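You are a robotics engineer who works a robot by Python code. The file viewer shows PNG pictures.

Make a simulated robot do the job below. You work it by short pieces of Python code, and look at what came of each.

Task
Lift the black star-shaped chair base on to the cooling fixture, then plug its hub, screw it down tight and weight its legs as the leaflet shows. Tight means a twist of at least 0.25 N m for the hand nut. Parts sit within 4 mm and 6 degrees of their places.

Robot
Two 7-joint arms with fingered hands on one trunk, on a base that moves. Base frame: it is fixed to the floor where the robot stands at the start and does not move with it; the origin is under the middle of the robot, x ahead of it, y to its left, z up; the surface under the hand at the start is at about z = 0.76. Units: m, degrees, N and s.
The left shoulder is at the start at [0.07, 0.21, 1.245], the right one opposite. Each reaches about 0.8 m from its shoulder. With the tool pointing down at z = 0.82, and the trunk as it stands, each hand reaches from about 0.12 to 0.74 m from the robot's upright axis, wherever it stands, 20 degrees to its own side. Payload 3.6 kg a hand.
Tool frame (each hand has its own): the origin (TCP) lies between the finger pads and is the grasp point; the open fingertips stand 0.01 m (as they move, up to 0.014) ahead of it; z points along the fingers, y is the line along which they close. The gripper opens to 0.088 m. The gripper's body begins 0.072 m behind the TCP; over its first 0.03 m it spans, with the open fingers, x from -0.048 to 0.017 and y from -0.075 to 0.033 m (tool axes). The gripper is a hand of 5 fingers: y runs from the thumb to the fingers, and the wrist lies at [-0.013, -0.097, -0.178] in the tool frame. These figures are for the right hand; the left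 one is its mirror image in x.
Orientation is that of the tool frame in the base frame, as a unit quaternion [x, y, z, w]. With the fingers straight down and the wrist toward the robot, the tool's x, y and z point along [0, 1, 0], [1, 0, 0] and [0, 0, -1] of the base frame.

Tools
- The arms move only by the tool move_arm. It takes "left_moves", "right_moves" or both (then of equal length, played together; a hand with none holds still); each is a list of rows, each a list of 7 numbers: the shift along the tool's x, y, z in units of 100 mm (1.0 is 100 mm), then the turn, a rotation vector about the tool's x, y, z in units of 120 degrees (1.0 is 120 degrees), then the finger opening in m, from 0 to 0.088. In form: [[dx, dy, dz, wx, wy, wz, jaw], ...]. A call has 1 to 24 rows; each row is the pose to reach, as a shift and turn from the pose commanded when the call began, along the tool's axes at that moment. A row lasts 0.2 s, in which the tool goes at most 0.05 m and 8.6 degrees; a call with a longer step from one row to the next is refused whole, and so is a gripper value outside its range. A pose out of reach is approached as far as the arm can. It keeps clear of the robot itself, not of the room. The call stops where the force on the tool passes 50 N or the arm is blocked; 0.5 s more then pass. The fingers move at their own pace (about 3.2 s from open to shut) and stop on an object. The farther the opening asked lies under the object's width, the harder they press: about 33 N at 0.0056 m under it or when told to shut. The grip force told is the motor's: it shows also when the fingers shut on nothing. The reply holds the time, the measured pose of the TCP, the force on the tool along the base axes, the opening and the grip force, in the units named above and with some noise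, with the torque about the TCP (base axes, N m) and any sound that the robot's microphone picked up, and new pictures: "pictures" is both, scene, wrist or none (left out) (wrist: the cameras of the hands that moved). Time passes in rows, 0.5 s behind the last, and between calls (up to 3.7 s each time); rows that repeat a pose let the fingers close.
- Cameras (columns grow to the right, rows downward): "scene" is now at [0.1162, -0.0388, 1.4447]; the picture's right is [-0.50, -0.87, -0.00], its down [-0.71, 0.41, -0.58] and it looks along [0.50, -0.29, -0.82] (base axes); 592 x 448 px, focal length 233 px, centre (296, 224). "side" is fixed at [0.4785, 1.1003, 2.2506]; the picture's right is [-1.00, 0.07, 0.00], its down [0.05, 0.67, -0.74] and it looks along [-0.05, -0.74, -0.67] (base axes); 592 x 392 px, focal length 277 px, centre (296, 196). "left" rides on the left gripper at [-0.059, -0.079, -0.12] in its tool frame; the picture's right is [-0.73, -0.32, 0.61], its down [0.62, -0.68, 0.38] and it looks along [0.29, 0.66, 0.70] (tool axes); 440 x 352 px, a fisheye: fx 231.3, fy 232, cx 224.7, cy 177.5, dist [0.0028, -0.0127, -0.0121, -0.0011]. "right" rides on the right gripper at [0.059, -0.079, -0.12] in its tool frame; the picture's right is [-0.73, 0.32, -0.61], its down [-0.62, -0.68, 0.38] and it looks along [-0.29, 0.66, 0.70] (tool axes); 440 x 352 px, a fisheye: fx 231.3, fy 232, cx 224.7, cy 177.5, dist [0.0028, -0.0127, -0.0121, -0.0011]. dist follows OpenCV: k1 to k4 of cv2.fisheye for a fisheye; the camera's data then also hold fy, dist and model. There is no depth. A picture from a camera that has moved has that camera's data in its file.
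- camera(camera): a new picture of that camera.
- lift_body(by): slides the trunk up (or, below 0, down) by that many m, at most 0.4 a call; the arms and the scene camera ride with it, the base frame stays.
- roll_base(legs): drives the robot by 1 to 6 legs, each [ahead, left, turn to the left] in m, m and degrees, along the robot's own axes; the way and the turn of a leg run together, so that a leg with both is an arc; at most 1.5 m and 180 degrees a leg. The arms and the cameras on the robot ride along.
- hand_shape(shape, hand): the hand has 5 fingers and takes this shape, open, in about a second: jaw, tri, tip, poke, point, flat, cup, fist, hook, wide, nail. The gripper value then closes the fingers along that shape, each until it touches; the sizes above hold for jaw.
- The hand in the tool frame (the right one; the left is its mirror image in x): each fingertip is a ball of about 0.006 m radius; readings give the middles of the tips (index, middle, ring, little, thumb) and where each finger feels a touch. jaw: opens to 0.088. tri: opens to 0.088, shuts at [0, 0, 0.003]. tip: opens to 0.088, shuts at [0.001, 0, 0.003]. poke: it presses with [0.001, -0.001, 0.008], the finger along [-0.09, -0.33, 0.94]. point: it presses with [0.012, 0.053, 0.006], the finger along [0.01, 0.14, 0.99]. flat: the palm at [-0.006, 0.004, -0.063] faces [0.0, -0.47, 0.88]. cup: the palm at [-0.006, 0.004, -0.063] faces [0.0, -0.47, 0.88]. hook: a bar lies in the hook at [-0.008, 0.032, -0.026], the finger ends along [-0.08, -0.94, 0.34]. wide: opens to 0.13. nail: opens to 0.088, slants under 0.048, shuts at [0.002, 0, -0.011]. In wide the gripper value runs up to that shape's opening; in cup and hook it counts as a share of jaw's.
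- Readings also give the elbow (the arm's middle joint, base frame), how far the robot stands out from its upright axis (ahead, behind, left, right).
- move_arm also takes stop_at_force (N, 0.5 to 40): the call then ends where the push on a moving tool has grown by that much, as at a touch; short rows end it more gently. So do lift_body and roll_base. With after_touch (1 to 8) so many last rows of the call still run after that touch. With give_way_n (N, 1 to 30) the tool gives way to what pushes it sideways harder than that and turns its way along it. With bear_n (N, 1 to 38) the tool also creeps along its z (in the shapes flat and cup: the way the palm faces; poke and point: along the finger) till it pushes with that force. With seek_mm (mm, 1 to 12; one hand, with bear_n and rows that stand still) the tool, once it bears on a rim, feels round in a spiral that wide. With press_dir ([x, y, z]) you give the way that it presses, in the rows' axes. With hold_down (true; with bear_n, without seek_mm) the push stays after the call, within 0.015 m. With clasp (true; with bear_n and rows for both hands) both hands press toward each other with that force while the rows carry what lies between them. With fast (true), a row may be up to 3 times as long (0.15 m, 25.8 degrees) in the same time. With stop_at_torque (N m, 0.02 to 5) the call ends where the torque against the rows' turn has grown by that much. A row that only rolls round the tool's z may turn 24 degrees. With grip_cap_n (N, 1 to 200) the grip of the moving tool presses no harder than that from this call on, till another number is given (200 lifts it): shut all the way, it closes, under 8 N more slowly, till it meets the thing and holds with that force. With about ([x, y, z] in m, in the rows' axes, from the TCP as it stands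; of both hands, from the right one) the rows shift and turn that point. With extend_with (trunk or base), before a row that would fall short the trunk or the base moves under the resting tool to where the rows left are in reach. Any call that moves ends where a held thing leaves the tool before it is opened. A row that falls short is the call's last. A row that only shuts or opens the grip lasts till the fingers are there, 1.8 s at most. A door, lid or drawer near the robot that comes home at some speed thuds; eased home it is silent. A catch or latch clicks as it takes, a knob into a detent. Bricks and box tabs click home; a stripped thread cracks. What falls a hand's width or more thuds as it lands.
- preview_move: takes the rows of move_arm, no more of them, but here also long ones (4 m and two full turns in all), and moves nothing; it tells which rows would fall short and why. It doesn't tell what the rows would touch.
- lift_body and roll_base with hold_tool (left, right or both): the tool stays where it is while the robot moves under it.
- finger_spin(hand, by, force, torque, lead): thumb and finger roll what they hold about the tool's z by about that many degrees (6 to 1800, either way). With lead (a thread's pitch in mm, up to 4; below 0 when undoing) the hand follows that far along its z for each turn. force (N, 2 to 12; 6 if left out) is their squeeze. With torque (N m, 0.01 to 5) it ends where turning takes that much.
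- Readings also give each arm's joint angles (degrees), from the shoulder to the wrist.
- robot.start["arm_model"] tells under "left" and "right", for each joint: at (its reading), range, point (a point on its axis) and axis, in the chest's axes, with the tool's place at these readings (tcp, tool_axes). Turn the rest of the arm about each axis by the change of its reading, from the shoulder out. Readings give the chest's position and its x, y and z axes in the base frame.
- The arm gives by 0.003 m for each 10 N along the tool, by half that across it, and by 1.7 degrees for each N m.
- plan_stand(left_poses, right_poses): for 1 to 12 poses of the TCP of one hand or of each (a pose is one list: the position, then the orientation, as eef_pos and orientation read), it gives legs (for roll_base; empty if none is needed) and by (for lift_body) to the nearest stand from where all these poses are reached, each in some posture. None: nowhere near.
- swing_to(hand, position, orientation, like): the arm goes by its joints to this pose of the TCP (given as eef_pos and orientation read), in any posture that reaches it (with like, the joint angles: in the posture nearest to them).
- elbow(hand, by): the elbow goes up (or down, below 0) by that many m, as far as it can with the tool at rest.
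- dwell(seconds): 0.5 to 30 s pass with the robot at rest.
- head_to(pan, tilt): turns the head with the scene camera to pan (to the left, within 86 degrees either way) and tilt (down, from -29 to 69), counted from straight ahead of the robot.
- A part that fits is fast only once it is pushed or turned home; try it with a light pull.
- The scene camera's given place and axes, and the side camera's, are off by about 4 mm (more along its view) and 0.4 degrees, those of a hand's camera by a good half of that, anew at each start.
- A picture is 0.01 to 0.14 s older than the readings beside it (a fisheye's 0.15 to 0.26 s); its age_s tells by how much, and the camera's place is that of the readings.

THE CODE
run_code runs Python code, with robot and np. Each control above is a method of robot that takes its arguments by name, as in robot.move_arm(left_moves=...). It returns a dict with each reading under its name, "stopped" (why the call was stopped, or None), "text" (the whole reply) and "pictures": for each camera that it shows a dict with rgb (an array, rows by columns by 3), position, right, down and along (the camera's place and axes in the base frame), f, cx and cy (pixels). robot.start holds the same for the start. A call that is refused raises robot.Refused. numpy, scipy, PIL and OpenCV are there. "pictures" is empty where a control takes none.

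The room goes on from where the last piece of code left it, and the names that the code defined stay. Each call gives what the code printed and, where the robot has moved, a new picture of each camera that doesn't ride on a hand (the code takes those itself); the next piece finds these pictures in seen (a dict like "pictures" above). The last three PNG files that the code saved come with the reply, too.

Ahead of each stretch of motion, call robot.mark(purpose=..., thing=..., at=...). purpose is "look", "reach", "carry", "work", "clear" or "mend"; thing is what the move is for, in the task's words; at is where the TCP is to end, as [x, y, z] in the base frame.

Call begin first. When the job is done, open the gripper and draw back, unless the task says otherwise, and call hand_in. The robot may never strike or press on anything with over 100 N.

Request:
begin()

```text
The code runs in /workdir/runs/start0.
clock: 0.0
left_eef_pos: [0.5679, -0.0364, 1.1786]
left_orientation: [0.707, 0.708, 0.0, 0.0]
left_contact_force: [-0.5, 1.1, -0.2]
left_wrist_torque: [0.01, -0.02, 0.02]
left_opening: 0.0878
left_grip_force: 0.0
left_shape: jaw
left_fingertips: [[-0.0053, 0.0485, 0.0018], [0.0087, 0.0503, 0.0029], [0.0229, 0.0504, 0.0], [0.0363, 0.048, -0.0162], [-0.0005, -0.0497, 0.0015]]
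left_joint angles: [109.3, 12.6, -94.6, 86.7, 73.0, -80.9, 76.2]
left_elbow: [0.3602, 0.2495, 1.3414]
right_eef_pos: [0.3247, -0.4663, 1.1601]
right_orientation: [0.707, 0.707, -0.001, -0.002]
right_contact_force: [1.0, 0.4, 0.2]
right_wrist_torque: [-0.01, 0.02, 0.03]
right_opening: 0.0878
right_grip_force: 0.1
right_shape: jaw
right_fingertips: [[0.0042, 0.0486, 0.0021], [-0.0093, 0.0503, 0.0031], [-0.0231, 0.0494, -0.0002], [-0.0365, 0.0481, -0.0157], [-0.0003, -0.0497, 0.0015]]
right_joint angles: [-65.9, 63.4, 94.5, 126.1, 90.5, -80.9, 9.6]
right_elbow: [-0.0321, -0.5004, 1.2019]
trunk travel left (down, up): [-0.781, 0.159]
robot x, y, heading: [0.0019, 0.0005, 0.0]
stands out: [0.631, 0.267, 0.307, 0.558]
chest position: [0.002, -0.0012, 1.2448]
chest axes: [[1.0, 0.0, -0.0019], [0.0, 1.0, 0.0017], [0.0019, -0.0017, 1.0]]
head pan, tilt: [-29.8, 54.7]
at 0 s; pictures: scene, side
```

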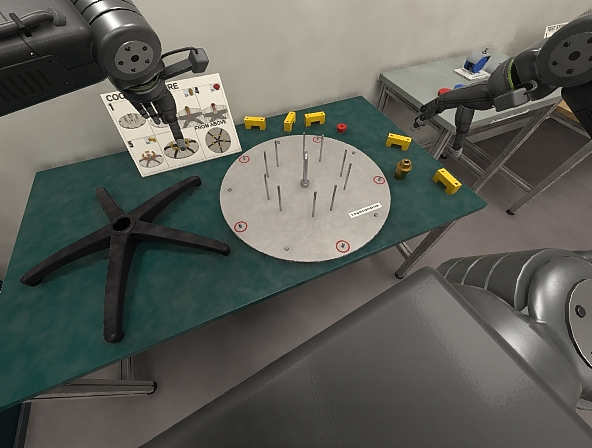

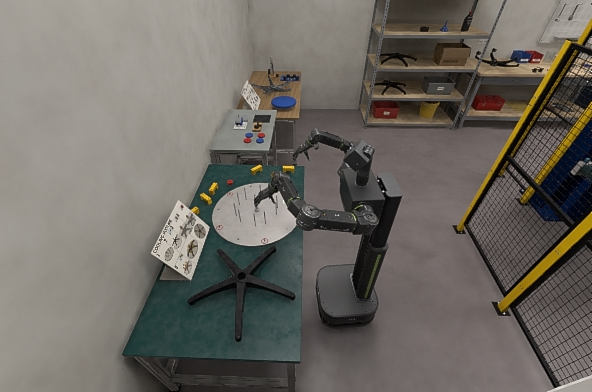

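```python
from PIL import Image
import cv2, json
print(robot.start.keys())
print(robot.start['arm_model'])
P={}
for c in ['scene','side','left','right']:
    r=robot.camera(camera=c)
    p=r['pictures'][c]; P[c]=p
    print(c,{k:v for k,v in p.items() if k!='rgb'})
def save(img,name,box=None,s=1):
    im=Image.fromarray(np.asarray(img).astype(np.uint8))
    if box: im=im.crop(box)
    if s!=1: im=im.resize((int(im.width*s),int(im.height*s)),Image.BICUBIC)
    im.save(name)
save(P['scene']['rgb'],'a.png',(90,60,250,190),7)
save(P['left']['rgb'],'b.png',None,2)
save(P['right']['rgb'],'c.png',None,2)
```

```text
dict_keys(['stopped', 'text', 'clock', 'left_eef_pos', 'left_orientation', 'left_contact_force', 'left_wrist_torque', 'left_opening', 'left_grip_force', 'left_shape', 'left_fingertips', 'left_joint angles', 'left_elbow', 'right_eef_pos', 'right_orientation', 'right_contact_force', 'right_wrist_torque', 'right_opening', 'right_grip_force', 'right_shape', 'right_fingertips', 'right_joint angles', 'right_elbow', 'trunk travel left (down, up)', 'robot x, y, heading', 'stands out', 'chest position', 'chest axes', 'head pan, tilt', 'pictures', 'arm_model'])
{'left': {'at': [109.34, 12.59, -94.56, 86.73, 73.04, -80.86, 76.23], 'range': [[-66.0, 170.0], [-23.0, 147.0], [-147.0, 147.0], [2.0, 144.0], [-164.0, 164.0], [-81.0, 81.0], [-172.0, 172.0]], 'point': [[0.0676, 0.1444, 0.0], [0.0676, 0.2124, -0.0001], [0.1523, 0.2325, 0.0298], [0.3566, 0.2511, 0.0995], [0.4094, 0.1697, 0.1106], [0.4655, -0.0202, 0.114], [0.4988, -0.0203, 0.0702]], 'axis': [[0.0, -1.0, 0.0017], [-0.333, 0.0016, 0.9429], [-0.9202, -0.2185, -0.3246], [0.3156, 0.076, -0.9458], [-0.2835, 0.9588, -0.0176], [-0.7741, -0.2396, -0.5859], [-0.6039, 0.0018, 0.7971]], 'slides': [False, False, False, False, False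, False, False], 'tcp': [0.5629, -0.0332, -0.0635], 'tool_axes': [[-0.0002, 1.0, -0.0024], [1.0, 0.0002, 0.0026], [0.0026, -0.0024, -1.0]]}, 'right': {'at': [-65.86, 63.36, 94.52, 126.07, 90.5, -80.93, 9.6], 'range': [[-66.0, 170.0], [-23.0, 147.0], [-147.0, 147.0], [2.0, 144.0], [-164.0, 164.0], [-81.0, 81.0], [-172.0, 172.0]], 'point': [[0.0676, -0.1403, 0.0005], [0.0676, -0.2082, 0.0006], [0.03, -0.2905, -0.0162], [-0.0351, -0.4955, -0.0427], [0.0498, -0.5087, 0.0036], [0.2223, -0.4759, 0.0951], [0.2556, -0.476, 0.0513]], 'axis': [[0.0, -1.0, 0.0017], [-0.4108, 0.0015, 0.9117], [-0.4088, -0.8941, -0.1827], [-0.4737, 0.0368, 0.8799], [0.8712, 0.1658, 0.4621], [0.133, -0.9858, 0.103], [0.6041, -0.0018, -0.7969]], 'slides': [False, False, False, False, False, False, False], 'tcp': [0.3197, -0.4637, -0.0824], 'tool_axes': [[-0.0001, 1.0, -0.0023], [1.0, 0.0001, 0.0028], [0.0028, -0.0023, -1.0]]}}
scene {'position': array([ 0.1162, -0.0388,  1.4447]), 'right': array([-4.972e-01, -8.677e-01, -5.000e-04]), 'down': array([-0.7095,  0.4069, -0.5753]), 'along': array([ 0.4994, -0.2857, -0.8179]), 'f': 233.3, 'cx': 296.0, 'cy': 224.0, 'age_s': 0.057}
side {'position': array([0.4785, 1.1003, 2.2506]), 'right': array([-0.9974,  0.0721,  0.    ]), 'down': array([ 0.0484,  0.6706, -0.7402]), 'along': array([-0.0533, -0.7383, -0.6724]), 'f': 277.1, 'cx': 296.0, 'cy': 196.0, 'age_s': 0.051}
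left {'position': array([ 0.4881, -0.0973,  1.3006]), 'right': array([-0.3243, -0.725 , -0.6075]), 'down': array([-0.6806,  0.6249, -0.3825]), 'along': array([ 0.6569,  0.2894, -0.6962]), 'f': 231.3, 'cx': 224.7, 'cy': 177.5, 'fy': 232.0, 'dist': array([ 0.0028, -0.0127, -0.0121, -0.0011]), 'model': 'fisheye', 'age_s': 0.207}
right {'position': array([ 0.2438, -0.4088,  1.2795]), 'right': array([ 0.3237, -0.7259,  0.6069]), 'down': array([-0.6813, -0.6239, -0.3829]), 'along': array([ 0.6566, -0.2895, -0.6965]), 'f': 231.3, 'cx': 224.7, 'cy': 177.5, 'fy': 232.0, 'dist': array([ 0.0028, -0.0127, -0.0121, -0.0011]), 'model': 'fisheye', 'age_s': 0.203}
at 0 s; pictures: a.png, b.png, c.png
```

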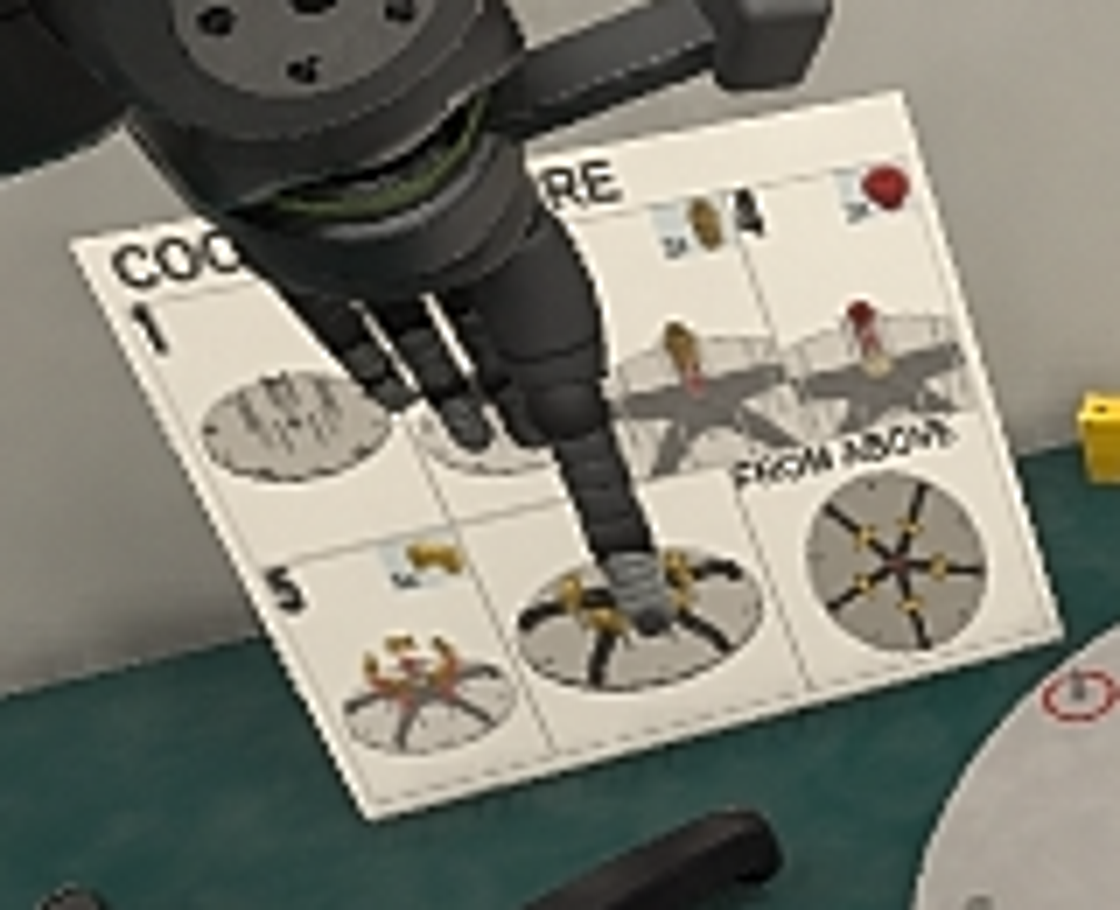

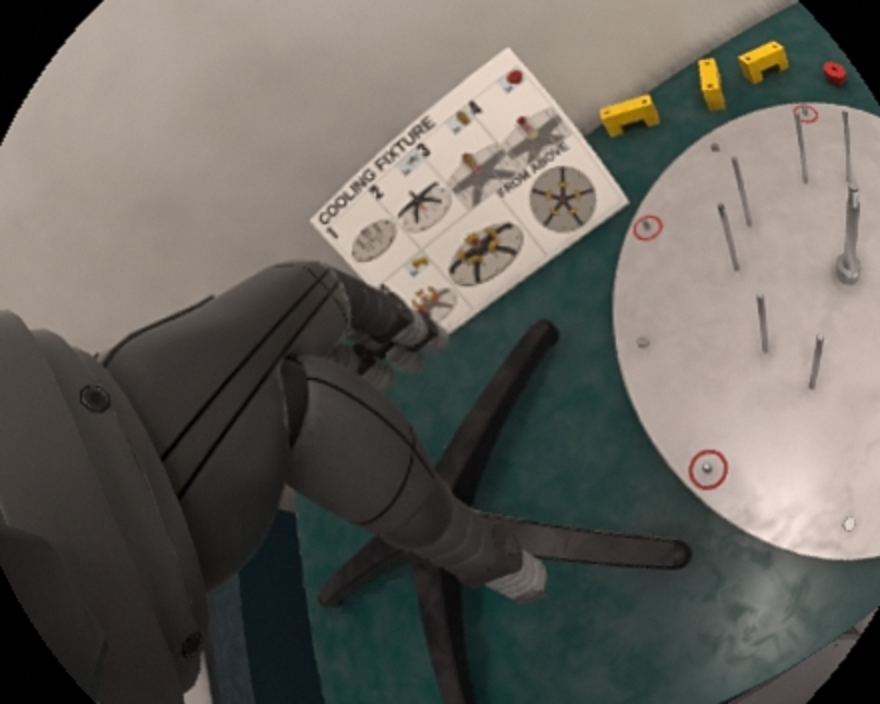

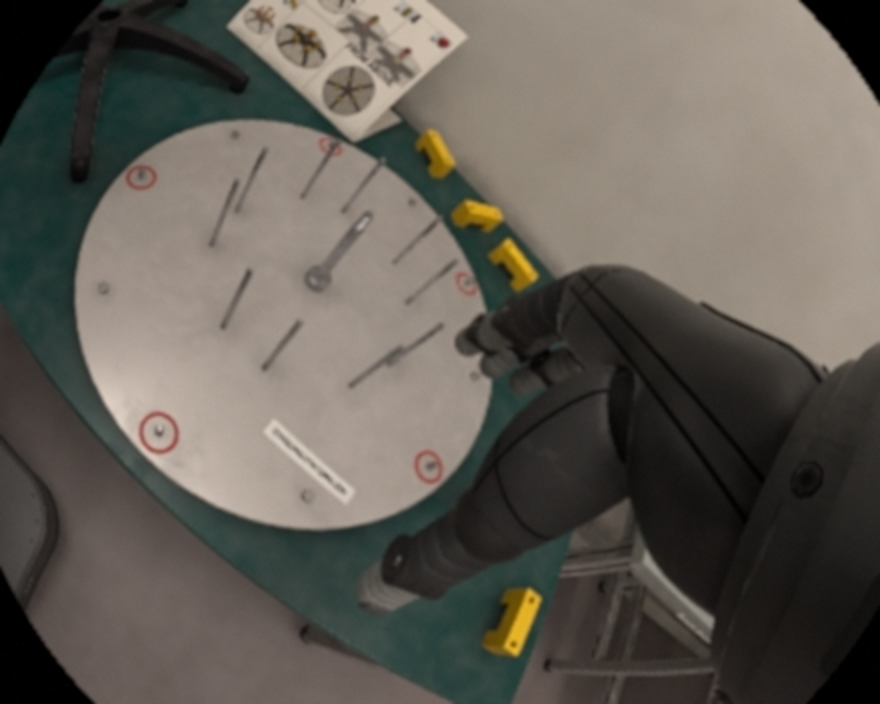

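```python
def cam(c,n=6):
    ims=[]
    for i in range(n):
        p=robot.camera(camera=c)['pictures'][c]; ims.append(p['rgb'].astype(float))
    p=dict(p); p['rgb']=np.clip(np.mean(ims,0),0,255).round().astype(np.uint8)
    return p
for c in ['scene','side','left','right']: P[c]=cam(c,8)
P0=dict(P)
save(P['left']['rgb'],'a.png',(150,15,325,175),7)
save(P['scene']['rgb'],'b.png',(210,95,480,275),5)
save(P['side']['rgb'],'c.png',(140,150,320,350),6)
print(robot.camera(camera='scene')['text'])
```

```text
taken
at 0 s; pictures: a.png, b.png, c.png
```

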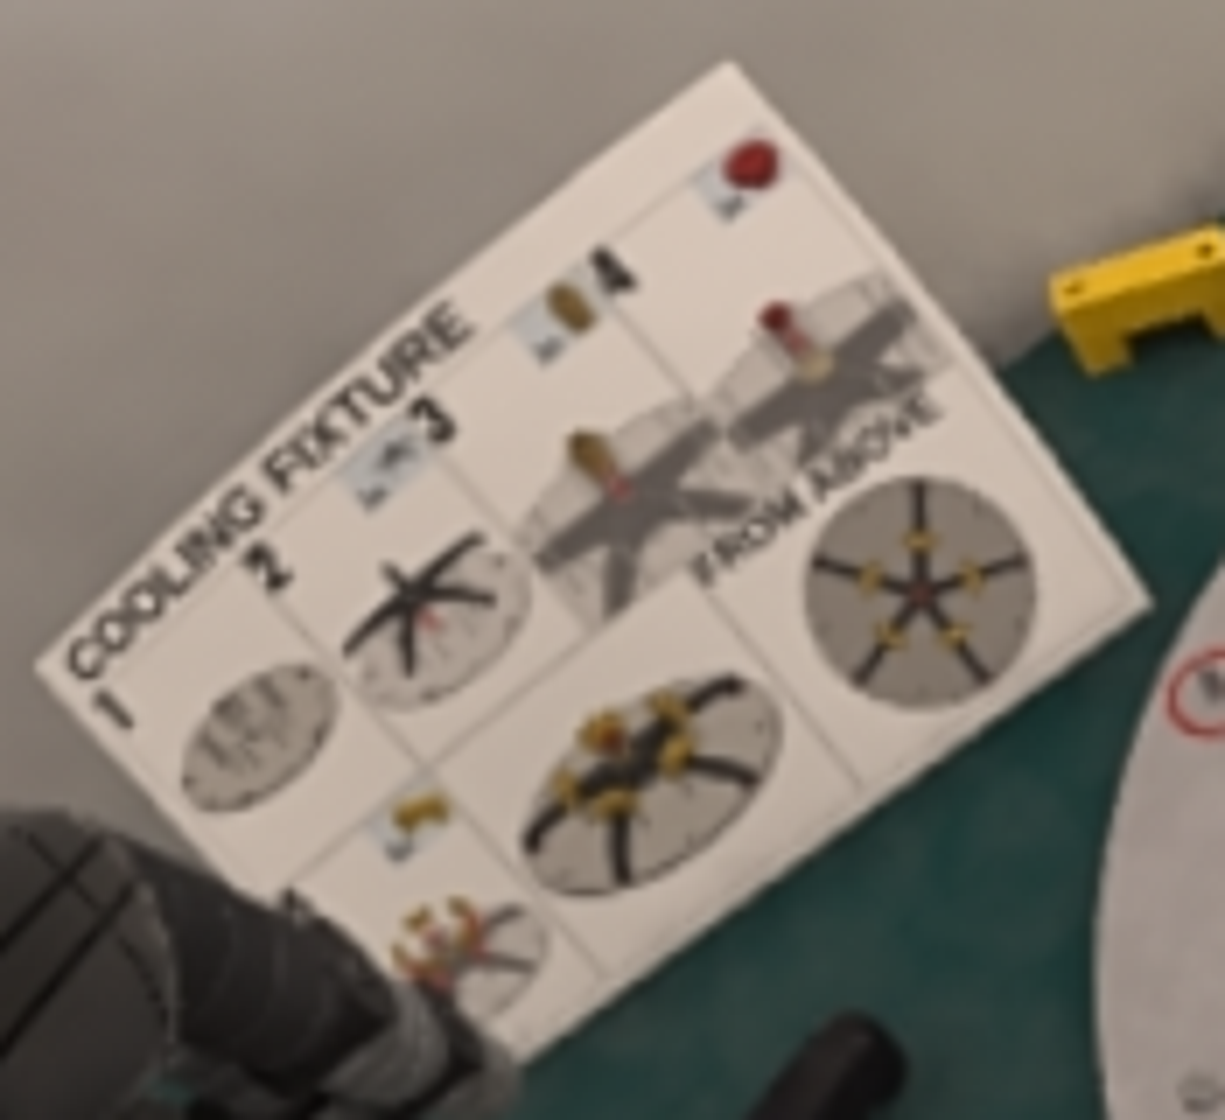

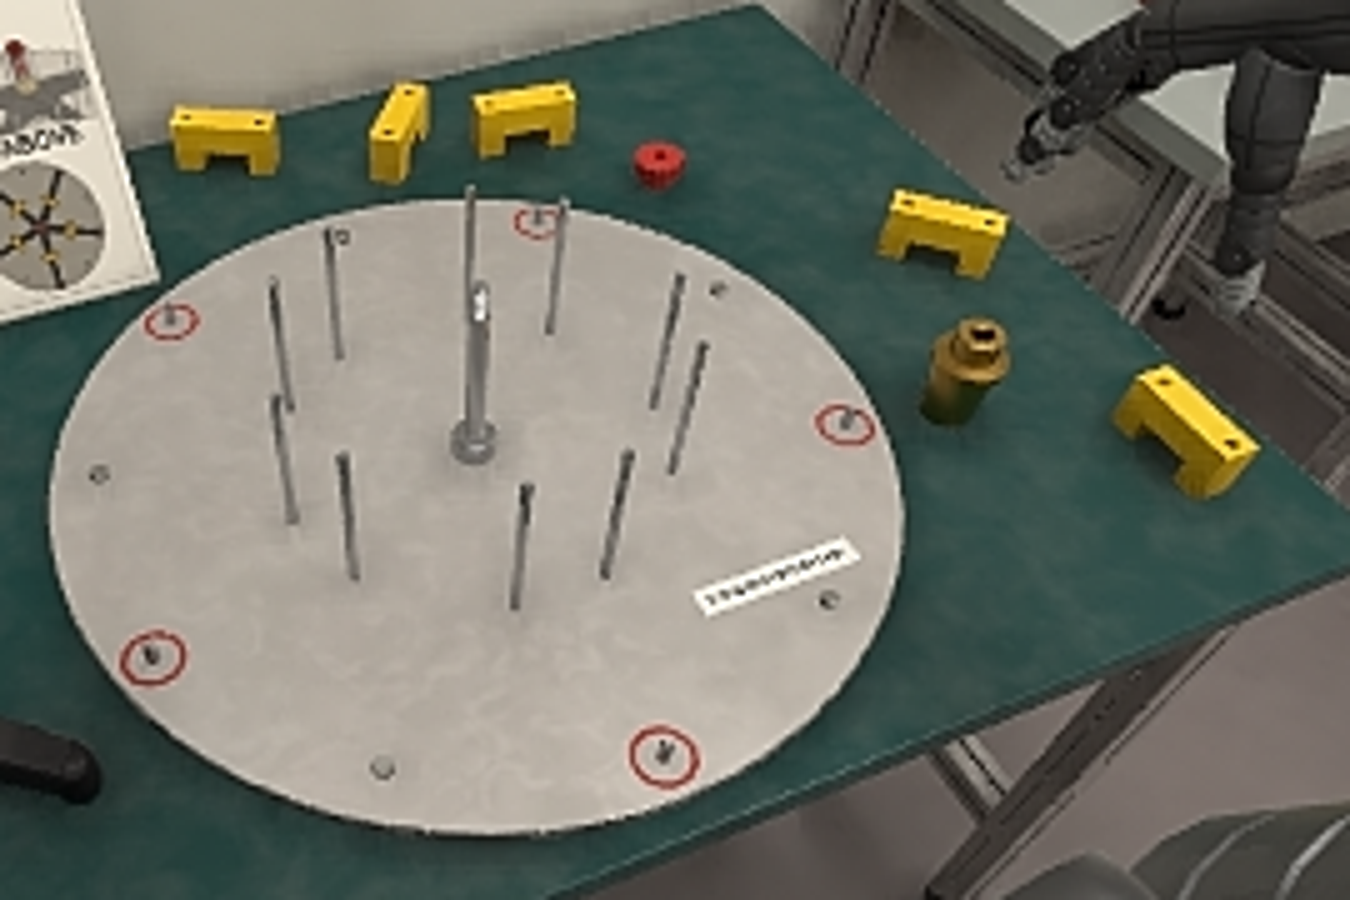

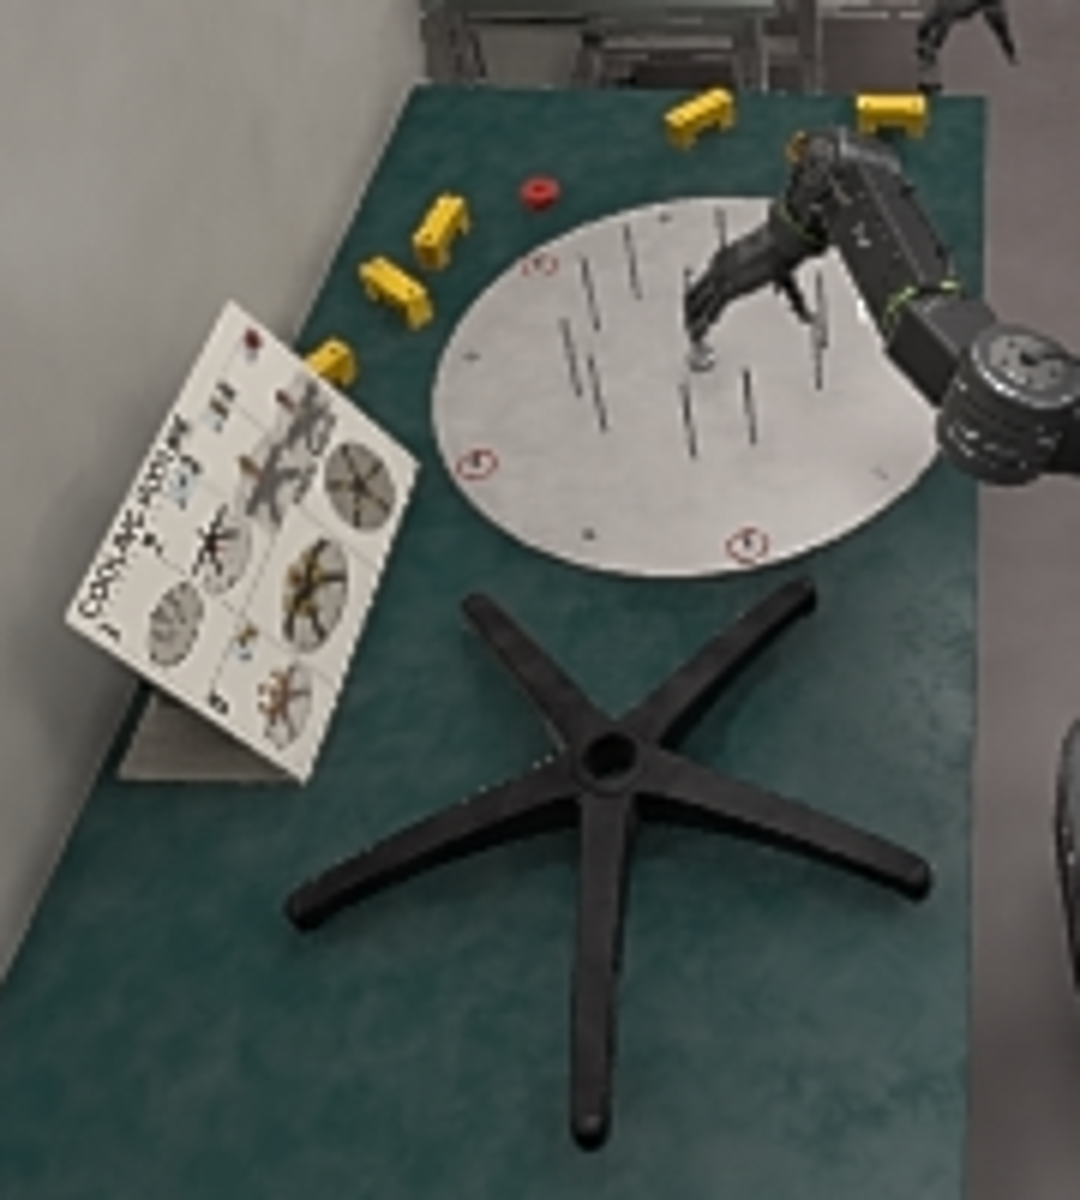

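```python
from scipy.spatial.transform import Rotation as Rot
from scipy.optimize import least_squares
from PIL import ImageDraw
np.set_printoptions(precision=4,suppress=True,linewidth=150)
def camR(p): return np.array([p['right'],p['down'],p['along']],float)
def proj(p,X):
    X=np.atleast_2d(np.array(X,float)); q=(X-np.array(p['position']))@camR(p).T
    if p.get('model')=='fisheye':
        r=np.hypot(q[:,0],q[:,1]); th=np.arctan2(r,q[:,2]); k=p['dist']
        td=th*(1+k[0]*th**2+k[1]*th**4+k[2]*th**6+k[3]*th**8)
        s=td/np.maximum(r,1e-12)
        return np.c_[p['f']*q[:,0]*s+p['cx'],p['fy']*q[:,1]*s+p['cy']]
    return np.c_[p['f']*q[:,0]/q[:,2]+p['cx'],p['f']*q[:,1]/q[:,2]+p['cy']]
def ray(p,uv):
    u,v=uv
    if p.get('model')=='fisheye':
        a=(u-p['cx'])/p['f']; b=(v-p['cy'])/p['fy']; td=np.hypot(a,b); th=td; k=p['dist']
        for i in range(30): th=td/(1+k[0]*th**2+k[1]*th**4+k[2]*th**6+k[3]*th**8)
        d=np.array([np.sin(th)*a/td,np.sin(th)*b/td,np.cos(th)])
    else:
        d=np.array([(u-p['cx'])/p['f'],(v-p['cy'])/p['f'],1]); d/=np.linalg.norm(d)
    return camR(p).T@d
def onz(p,uv,z):
    d=ray(p,uv); o=np.array(p['position']); return o+d*(z-o[2])/d[2]
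def tri(obs):
    A=np.zeros((3,3));b=np.zeros(3)
    for p,uv in obs:
        d=ray(p,uv); M=np.eye(3)-np.outer(d,d); A+=M; b+=M@np.array(p['position'])
    X=np.linalg.solve(A,b)
    return X,[np.round(proj(p,X)[0]-uv,1) for p,uv in obs]
def zoom(p,box,s,name,pts=None,lines=None,gamma=1,grid=10):
    # continuous coords: pixel i covers [i,i+1]
    a=p['rgb']
    if gamma!=1: a=(255*(a/255.)**gamma).astype(np.uint8)
    im=Image.fromarray(a).crop(box); im=im.resize((int(im.width*s),int(im.height*s)),Image.BICUBIC)
    d=ImageDraw.Draw(im)
    if grid:
        for x in range((box[0]//grid+1)*grid,box[2],grid):
            d.line([((x-box[0])*s,0),((x-box[0])*s,6)],fill=(0,255,255)); d.text(((x-box[0])*s-8,8),str(x),fill=(0,255,255))
        for y in range((box[1]//grid+1)*grid,box[3],grid):
            d.line([(0,(y-box[1])*s),(6,(y-box[1])*s)],fill=(0,255,255)); d.text((8,(y-box[1])*s-5),str(y),fill=(0,255,255))
    if pts is not None:
        for u,v in proj(p,pts):
            x,y=(u-box[0])*s,(v-box[1])*s; d.line([(x-4,y),(x+4,y)],fill=(255,0,255)); d.line([(x,y-4),(x,y+4)],fill=(255,0,255))
    for L in (lines or []):
        q=(proj(p,L)-box[:2])*s; d.line([tuple(t) for t in q],fill=(0,255,0))
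    if name: im.save(name)
    return im
zoom(P['left'],(290,10,440,290),5,'a.png')
zoom(P['right'],(30,50,280,280),5,'b.png')
zoom(P['scene'],(10,165,245,355),5,'c.png',gamma=0.55)
```

```text
at 0 s; pictures: a.png, b.png, c.png
```

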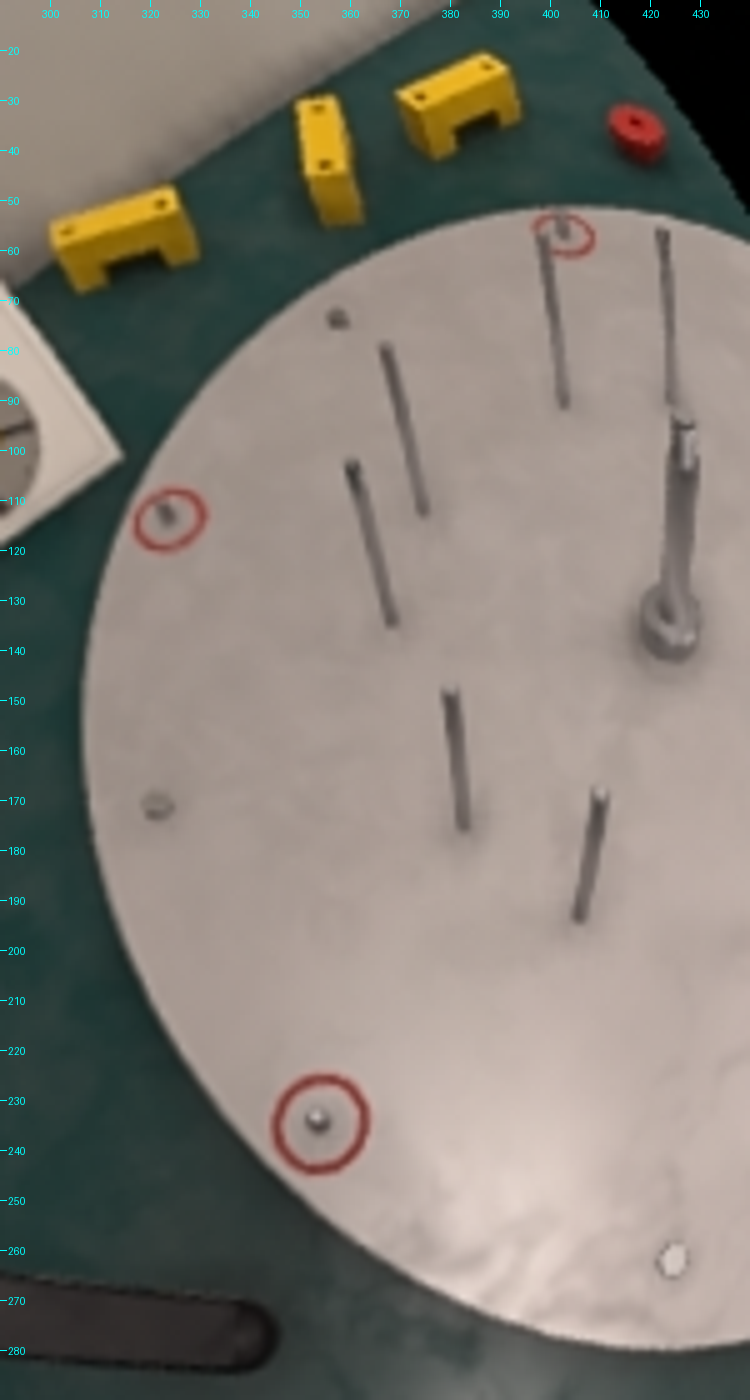

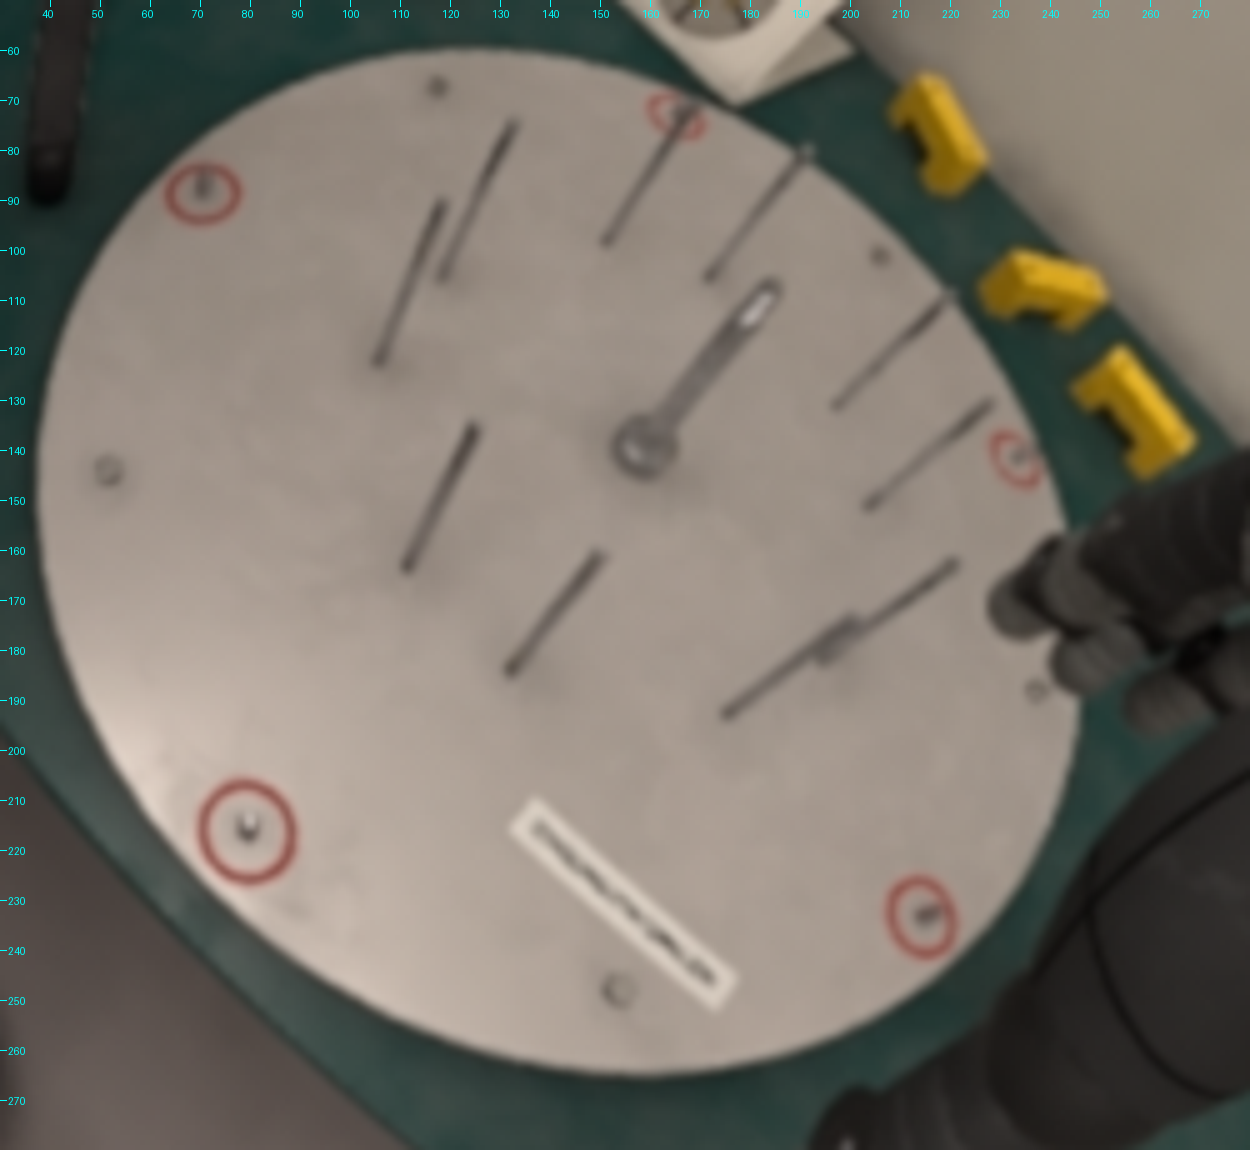

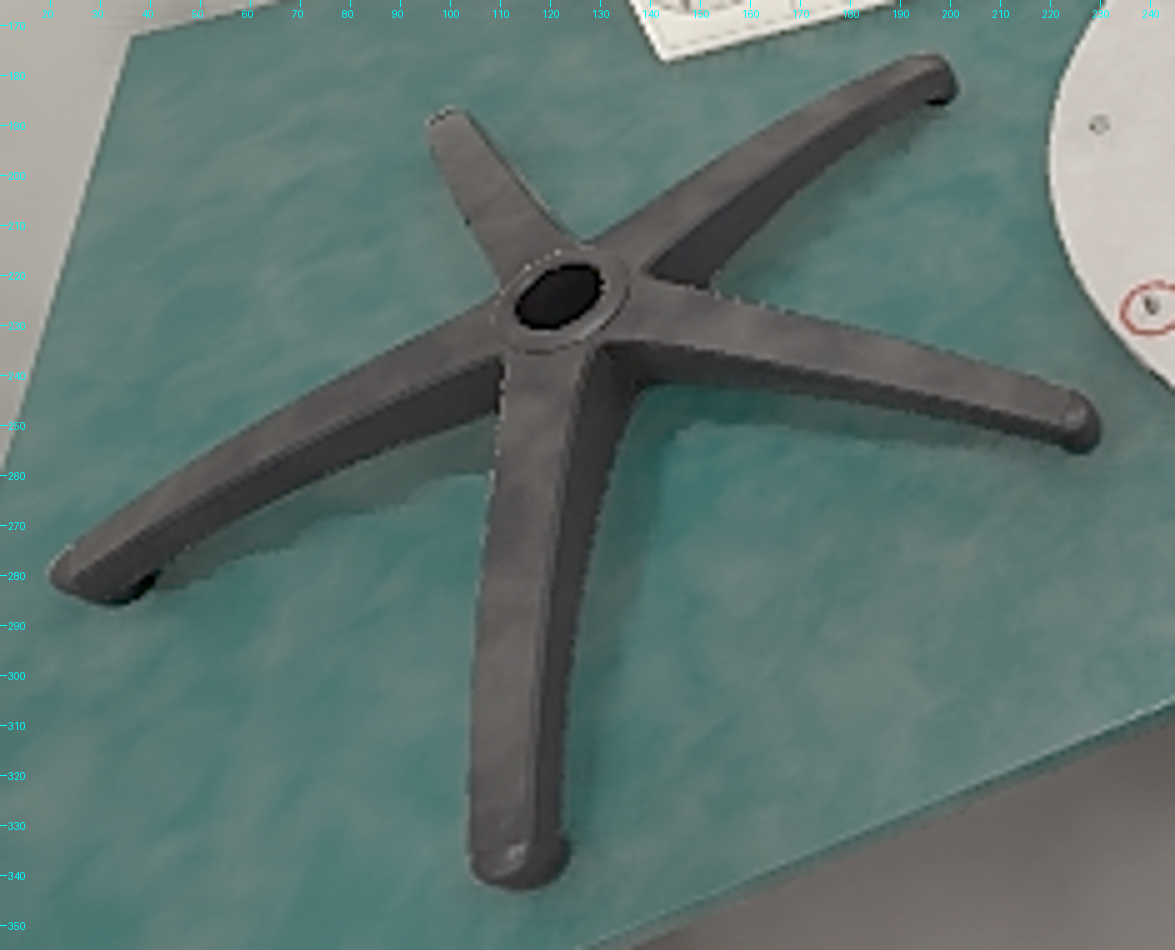

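```python
def Z(off,s): return lambda x,y: np.array([off[0]+x/s,off[1]+y/s])
zs=Z((210,95),5); zl=Z((290,10),5); zr=Z((30,50),5); zd=Z((140,150),6)
# k: A=0,B=1,... clockwise seen from above
obs=[]
def add(c,z,kind,k,s,x,y): obs.append((c,kind,k,s,z(x,y)))
for k,(x,y) in enumerate([(153.5,658),(171.5,322),(537,222),(845,424.5),(664,757)]): add('scene',zs,'ring',k,0,x,y)
for k,(x,y) in enumerate([(321,1124),(170,520),(564,235)]): add('left',zl,'ring',k,0,x,y)
for k,(x,y) in enumerate([(203,194),(676,116),(1015,459),(921,917),(247,831)]): add('right',zr,'ring',k,0,x,y)
for k,(x,y) in enumerate([(747,545),(477,464),(540,265)]): add('side',zd,'ring',k,0,x,y)
# s=+1 is ccw side
for k,s,b,t in [(0,1,(355,577),(343,455)),(0,-1,(293,521),(277,397)),(1,1,(291,410),(273,279)),(1,-1,(340,357),(329,230)),(2,1,None,(471,188)),(2,-1,(549,332),(564,201)),(3,1,(654,406),(681,275)),(3,-1,(671,472),(704,344)),(4,1,(605,576),(629,452)),(4,-1,(515,607),(528,485))]:
    if b: add('scene',zs,'rb',k,s,*b)
    add('scene',zs,'rt',k,s,*t)
for k,s,b,t in [(0,1,(579,919),(600,792)),(0,-1,(463,828),(450,690)),(1,1,(392,625),(352,463)),(1,-1,(424,515),(386,345)),(2,1,(564,406),(543,237)),(2,-1,(671,402),(662,231))]:
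    add('left',zl,'rb',k,s,*b); add('left',zl,'rt',k,s,*t)
for k,s,b,t in [(0,1,(378,364),(442,201)),(0,-1,(441,280),(514,122)),(1,1,(606,243),(692,107)),(1,-1,(708,279),(808,150)),(2,1,(836,407),(951,293)),(2,-1,(867,508),(991,403)),(3,1,(822,660),(957,562)),(3,-1,(725,716),(855,620)),(4,1,(509,675),(601,554)),(4,-1,(406,570),(475,426))]:
    add('right',zr,'rb',k,s,*b); add('right',zr,'rt',k,s,*t)
add('scene',zs,'stud',0,0,481,284); add('left',zl,'stud',0,0,684,415); add('right',zr,'stud',0,0,772,286)
def fixpt(m,kind,k,s):
    cx,cy,z0,a0,Rp,Rr,hw,hr,hs=m[:9]
    a=np.radians(a0-72*k); e=np.array([np.cos(a),np.sin(a),0]); t=np.array([-np.sin(a),np.cos(a),0]); c=np.array([cx,cy,z0])
    if kind=='ring': return c+Rp*e
    if kind=='rb': return c+Rr*e+s*hw*t
    if kind=='rt': return c+Rr*e+s*hw*t+[0,0,hr]
    return c+[0,0,hs]
def adj(p,d):
    q=dict(p); R=Rot.from_rotvec(np.radians(d[3:6])).as_matrix()
    q['position']=np.array(p['position'])+d[:3]
    for k in ['right','down','along']: q[k]=R@np.array(p[k])
    return q
cn=['scene','side','left','right']
def res(x):
    C={c:adj(P0[c],x[9+6*i:15+6*i]) for i,c in enumerate(cn)}
    r=[]
    for c,kind,k,s,uv in obs: r+=list((proj(C[c],fixpt(x,kind,k,s))[0]-uv)/(0.2 if kind=='ring' else 0.4))
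    for i,c in enumerate(cn):
        sp,sa=(0.004,0.4) if i<2 else (0.0025,0.25)
        r+=list(x[9+6*i:12+6*i]/sp)+list(x[12+6*i:15+6*i]/sa)
    return np.array(r)
x0=np.r_[0.6,-0.35,0.77,110,0.29,0.13,0.03,0.12,0.16,np.zeros(24)]
S=least_squares(res,x0,x_scale=np.r_[[.01]*3,1,[.01]*5,([.004]*3+[.4]*3)*4])
print(S.x[:9],S.cost,len(S.fun)); print(S.x[9:].reshape(4,6)); print(np.sqrt(np.diag(np.linalg.inv(S.jac.T@S.jac)))[:9])
FM=S.x[:9].copy(); CA={c:adj(P0[c],S.x[9+6*i:15+6*i]) for i,c in enumerate(cn)}
for o,r in zip(obs,S.fun[:2*len(obs)].reshape(-1,2)):
    if abs(r).max()>2: print(o,r)
zoom(CA['scene'],(235,100,360,145),10,'a.png')
zoom(CA['scene'],(375,122,475,202),12,'b.png')
zoom(CA['side'],(180,240,305,350),9,'c.png',gamma=0.55)
```

```text
[  0.6617  -0.3906   0.7721 101.5601   0.2993   0.1509   0.0363   0.1269   0.1585] 33.07783020581925 164
[[-0.0007 -0.0002 -0.0038  0.2226  0.3994  0.0547]
 [-0.0005 -0.0001  0.0009 -0.139   0.0046 -0.122 ]
 [-0.0012  0.0009 -0.0003 -0.161  -0.2098  0.1613]
 [ 0.0017 -0.0008  0.0015  0.2138  0.0317 -0.3049]]
[0.0024 0.0022 0.0032 0.1446 0.0014 0.0007 0.0002 0.0008 0.0011]
('right', 'rt', 1, 1, array([168.4,  71.4])) [ 2.0785 -2.1489]
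at 0 s; pictures: a.png, b.png, c.png
```

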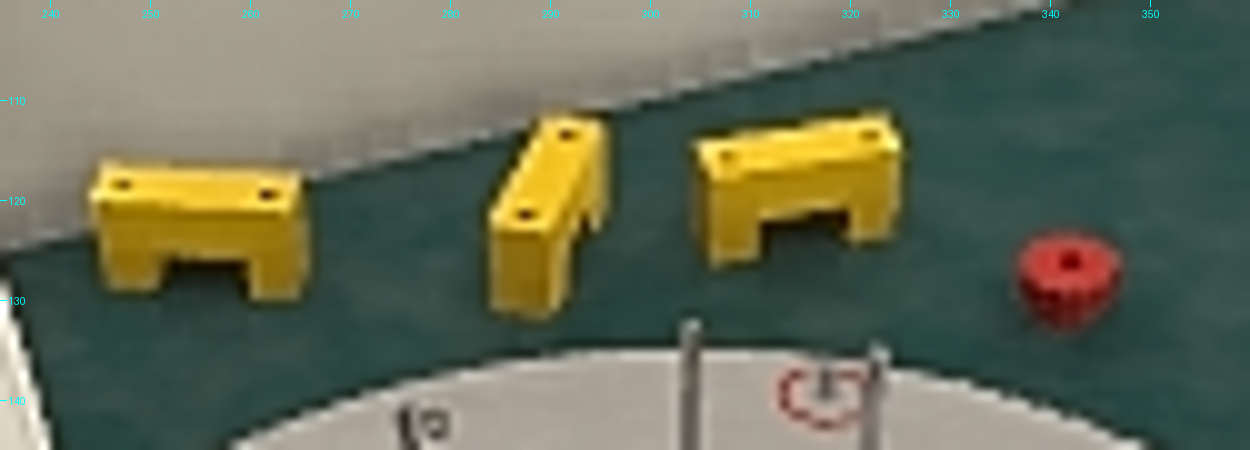

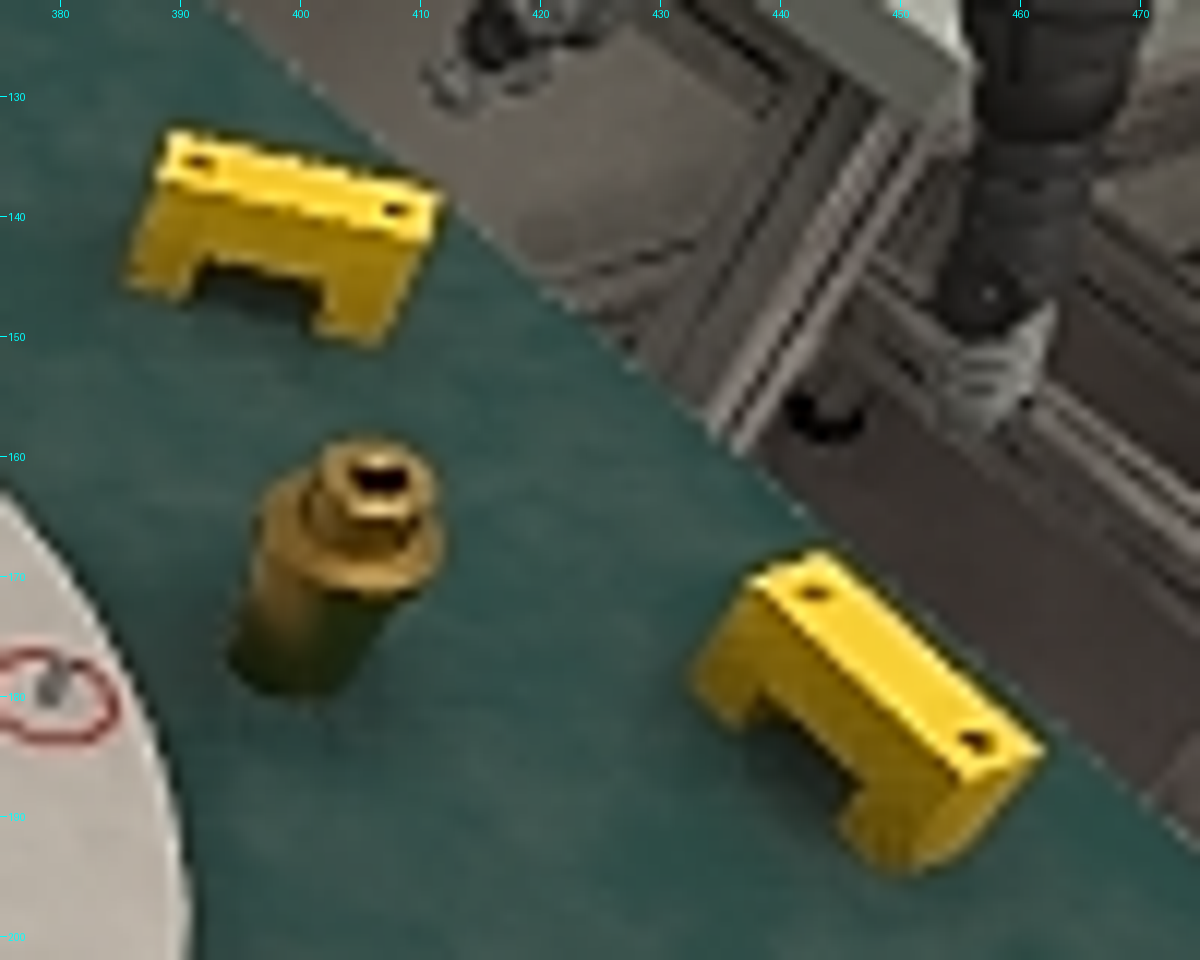

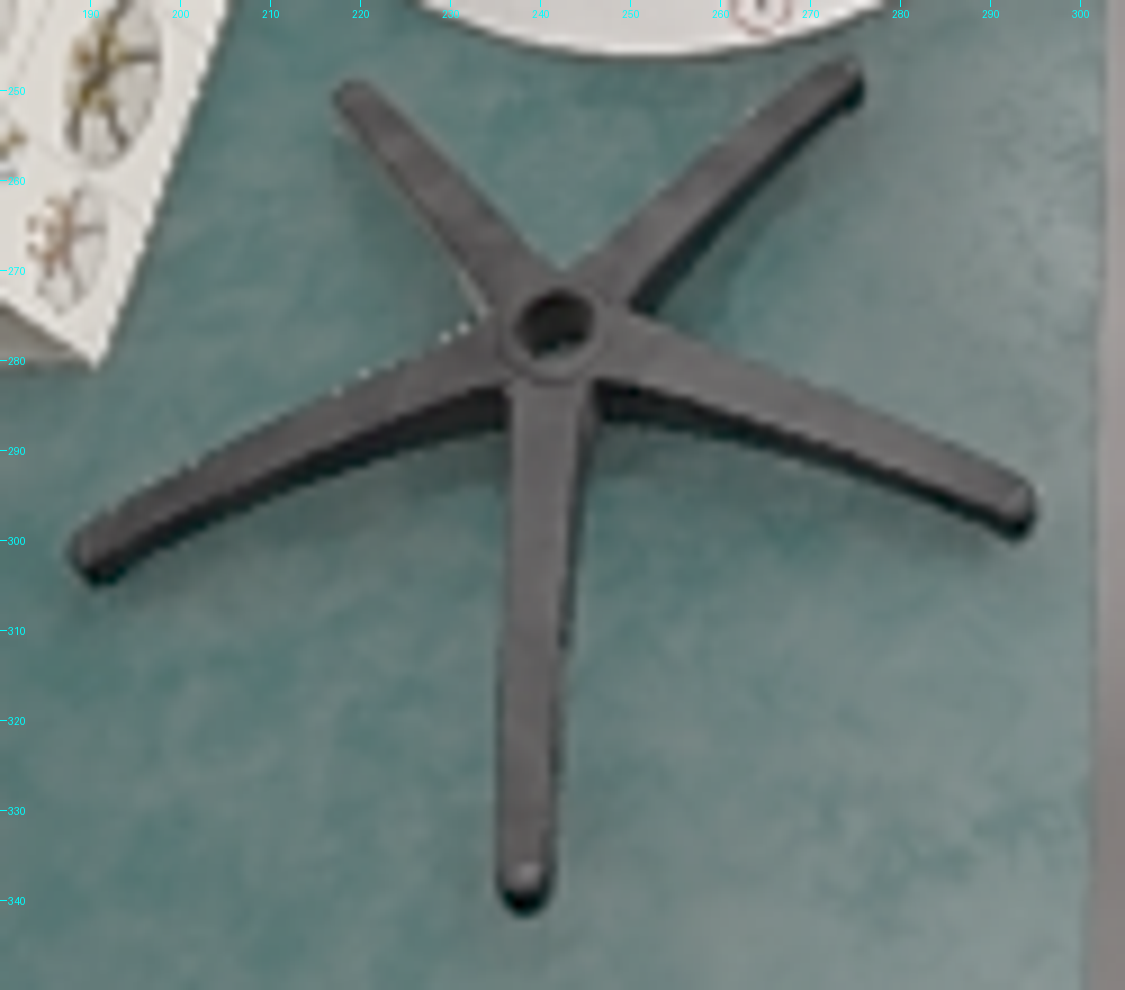

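```python
sc,sd,lf,rt=[CA[c] for c in cn]
z1=Z((10,165),5); z2=Z((180,240),9)
H,e=tri([(sc,z1(560,297)),(sd,z2(555,323))]); print('hub',H,e)
for a,b in zip([(1072,407),(510,855),(72,568),(447,122),(925,68)],[(840,73),(1012,495),(525,877),(92,545),(355,97)]):
    X,e=tri([(sc,z1(*a)),(sd,z2(*b))]); d=X-H; print(X,e,np.hypot(*d[:2]),np.degrees(np.arctan2(d[1],d[0]))%72,np.degrees(np.arctan2(d[1],d[0])))
for uv in [(514,312),(604,280),(585,264),(540,330)]: print('bore',np.linalg.norm(onz(sc,z1(*uv),H[2])-H))
for uv in [(628,275),(545,351),(495,325)]: print('hubR',np.linalg.norm(onz(sc,z1(*uv),H[2])-H))
za=Z((235,100),10); zb=Z((375,122),12)
for n,a,b in [('w1a',(122,184),(67,231)),('w1b',(268,194),(161,204)),('w2a',(525,214),(324,165)),('w2b',(567,134),(318,108)),('w3a',(728,156),(420,97)),('w3b',(870,135),(487,66)),('nut',(1071,261),(637,123))]:
    print(n,tri([(sc,za(*a)),(lf,zl(*b))]))
for z in [0.81,0.815]:
  for n,a in [('w4a',(197,162)),('w4b',(396,209)),('w5a',(815,593)),('w5b',(976,741))]: print(n,onz(sc,zb(*a),z))
print('plug base',onz(sc,zb(293,648),0.76))
for z in [.83,.84,.85,.86]: print(onz(sc,zb(381,479),z),onz(sc,zb(353,530),z-0.02))
zoom(rt,(230,285,285,340),14,'a.png')
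zoom(sd,(195,160,300,215),11,'b.png')
zoom(rt,(25,0,135,100),9,'c.png',gamma=0.55)
```

```text
hub [0.7216 0.2182 0.8625] [array([0. , 0.1]), array([-0., -0.])]
[ 0.544  -0.0209  0.7884] [array([-0. ,  0.4]), array([-0.2, -0.1])] 0.2977733636533129 17.402235965251123 -126.59776403474888
[0.4392 0.3166 0.7896] [array([ 0.1, -0.4]), array([0.1, 0.1])] 0.29907920166806723 16.781547824575057 160.78154782457506
[0.7282 0.5224 0.7908] [array([-0.3,  0.9]), array([-0.5, -0.3])] 0.304260620863362 16.751913201669993 88.75191320166999
[1.01   0.3048 0.7899] [array([-0.1,  0.7]), array([-0.3, -0.4])] 0.30119066351526697 16.70961443664388 16.70961443664388
[ 0.8914 -0.0254  0.7884] [array([-0. ,  0.3]), array([-0.1, -0.1])] 0.2969674793144863 16.88296749852629 -55.11703250147371
bore 0.0254338922282833
bore 0.02477027299018744
bore 0.025290099394766584
bore 0.02352813733981525
hubR 0.0381273888459359
hubR 0.03872757894754872
hubR 0.036190226905796104
w1a (array([ 1.1643, -0.3639,  0.798 ]), [array([-0. , -0.1]), array([0.1, 0.1])])
w1b (array([ 1.111 , -0.4185,  0.8046]), [array([ 0. , -0.1]), array([0. , 0.2])])
w2a (array([ 1.0414, -0.521 ,  0.7997]), [array([-0. , -0.1]), array([0.1, 0.1])])
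w2b (array([ 1.0862, -0.5693,  0.8042]), [array([ 0. , -0.2]), array([0.1, 0.2])])
w3a (array([ 1.0299, -0.6279,  0.8036]), [array([-0., -0.]), array([0.1, 0.1])])
w3b (array([ 1.013 , -0.7   ,  0.8023]), [array([-0. , -0.1]), array([0.1, 0.1])])
nut (array([ 0.8941, -0.7385,  0.7878]), [array([ 0. , -0.1]), array([0. , 0.1])])
w4a [ 0.6995 -0.8624  0.81  ]
w4b [ 0.642  -0.9057  0.81  ]
w5a [ 0.4264 -0.8754  0.81  ]
w5b [ 0.3558 -0.8654  0.81  ]
w4a [ 0.6949 -0.8558  0.815 ]
w4b [ 0.6379 -0.8988  0.815 ]
w5a [ 0.424  -0.8688  0.815 ]
w5b [ 0.3539 -0.8588  0.815 ]
plug base [ 0.5216 -0.7636  0.76  ]
[ 0.5235 -0.7696  0.83  ] [ 0.523  -0.7671  0.81  ]
[ 0.5168 -0.7576  0.84  ] [ 0.5165 -0.7556  0.82  ]
[ 0.5101 -0.7457  0.85  ] [ 0.5101 -0.744   0.83  ]
[ 0.5034 -0.7337  0.86  ] [ 0.5036 -0.7325  0.84  ]
at 0 s; pictures: a.png, b.png, c.png
```

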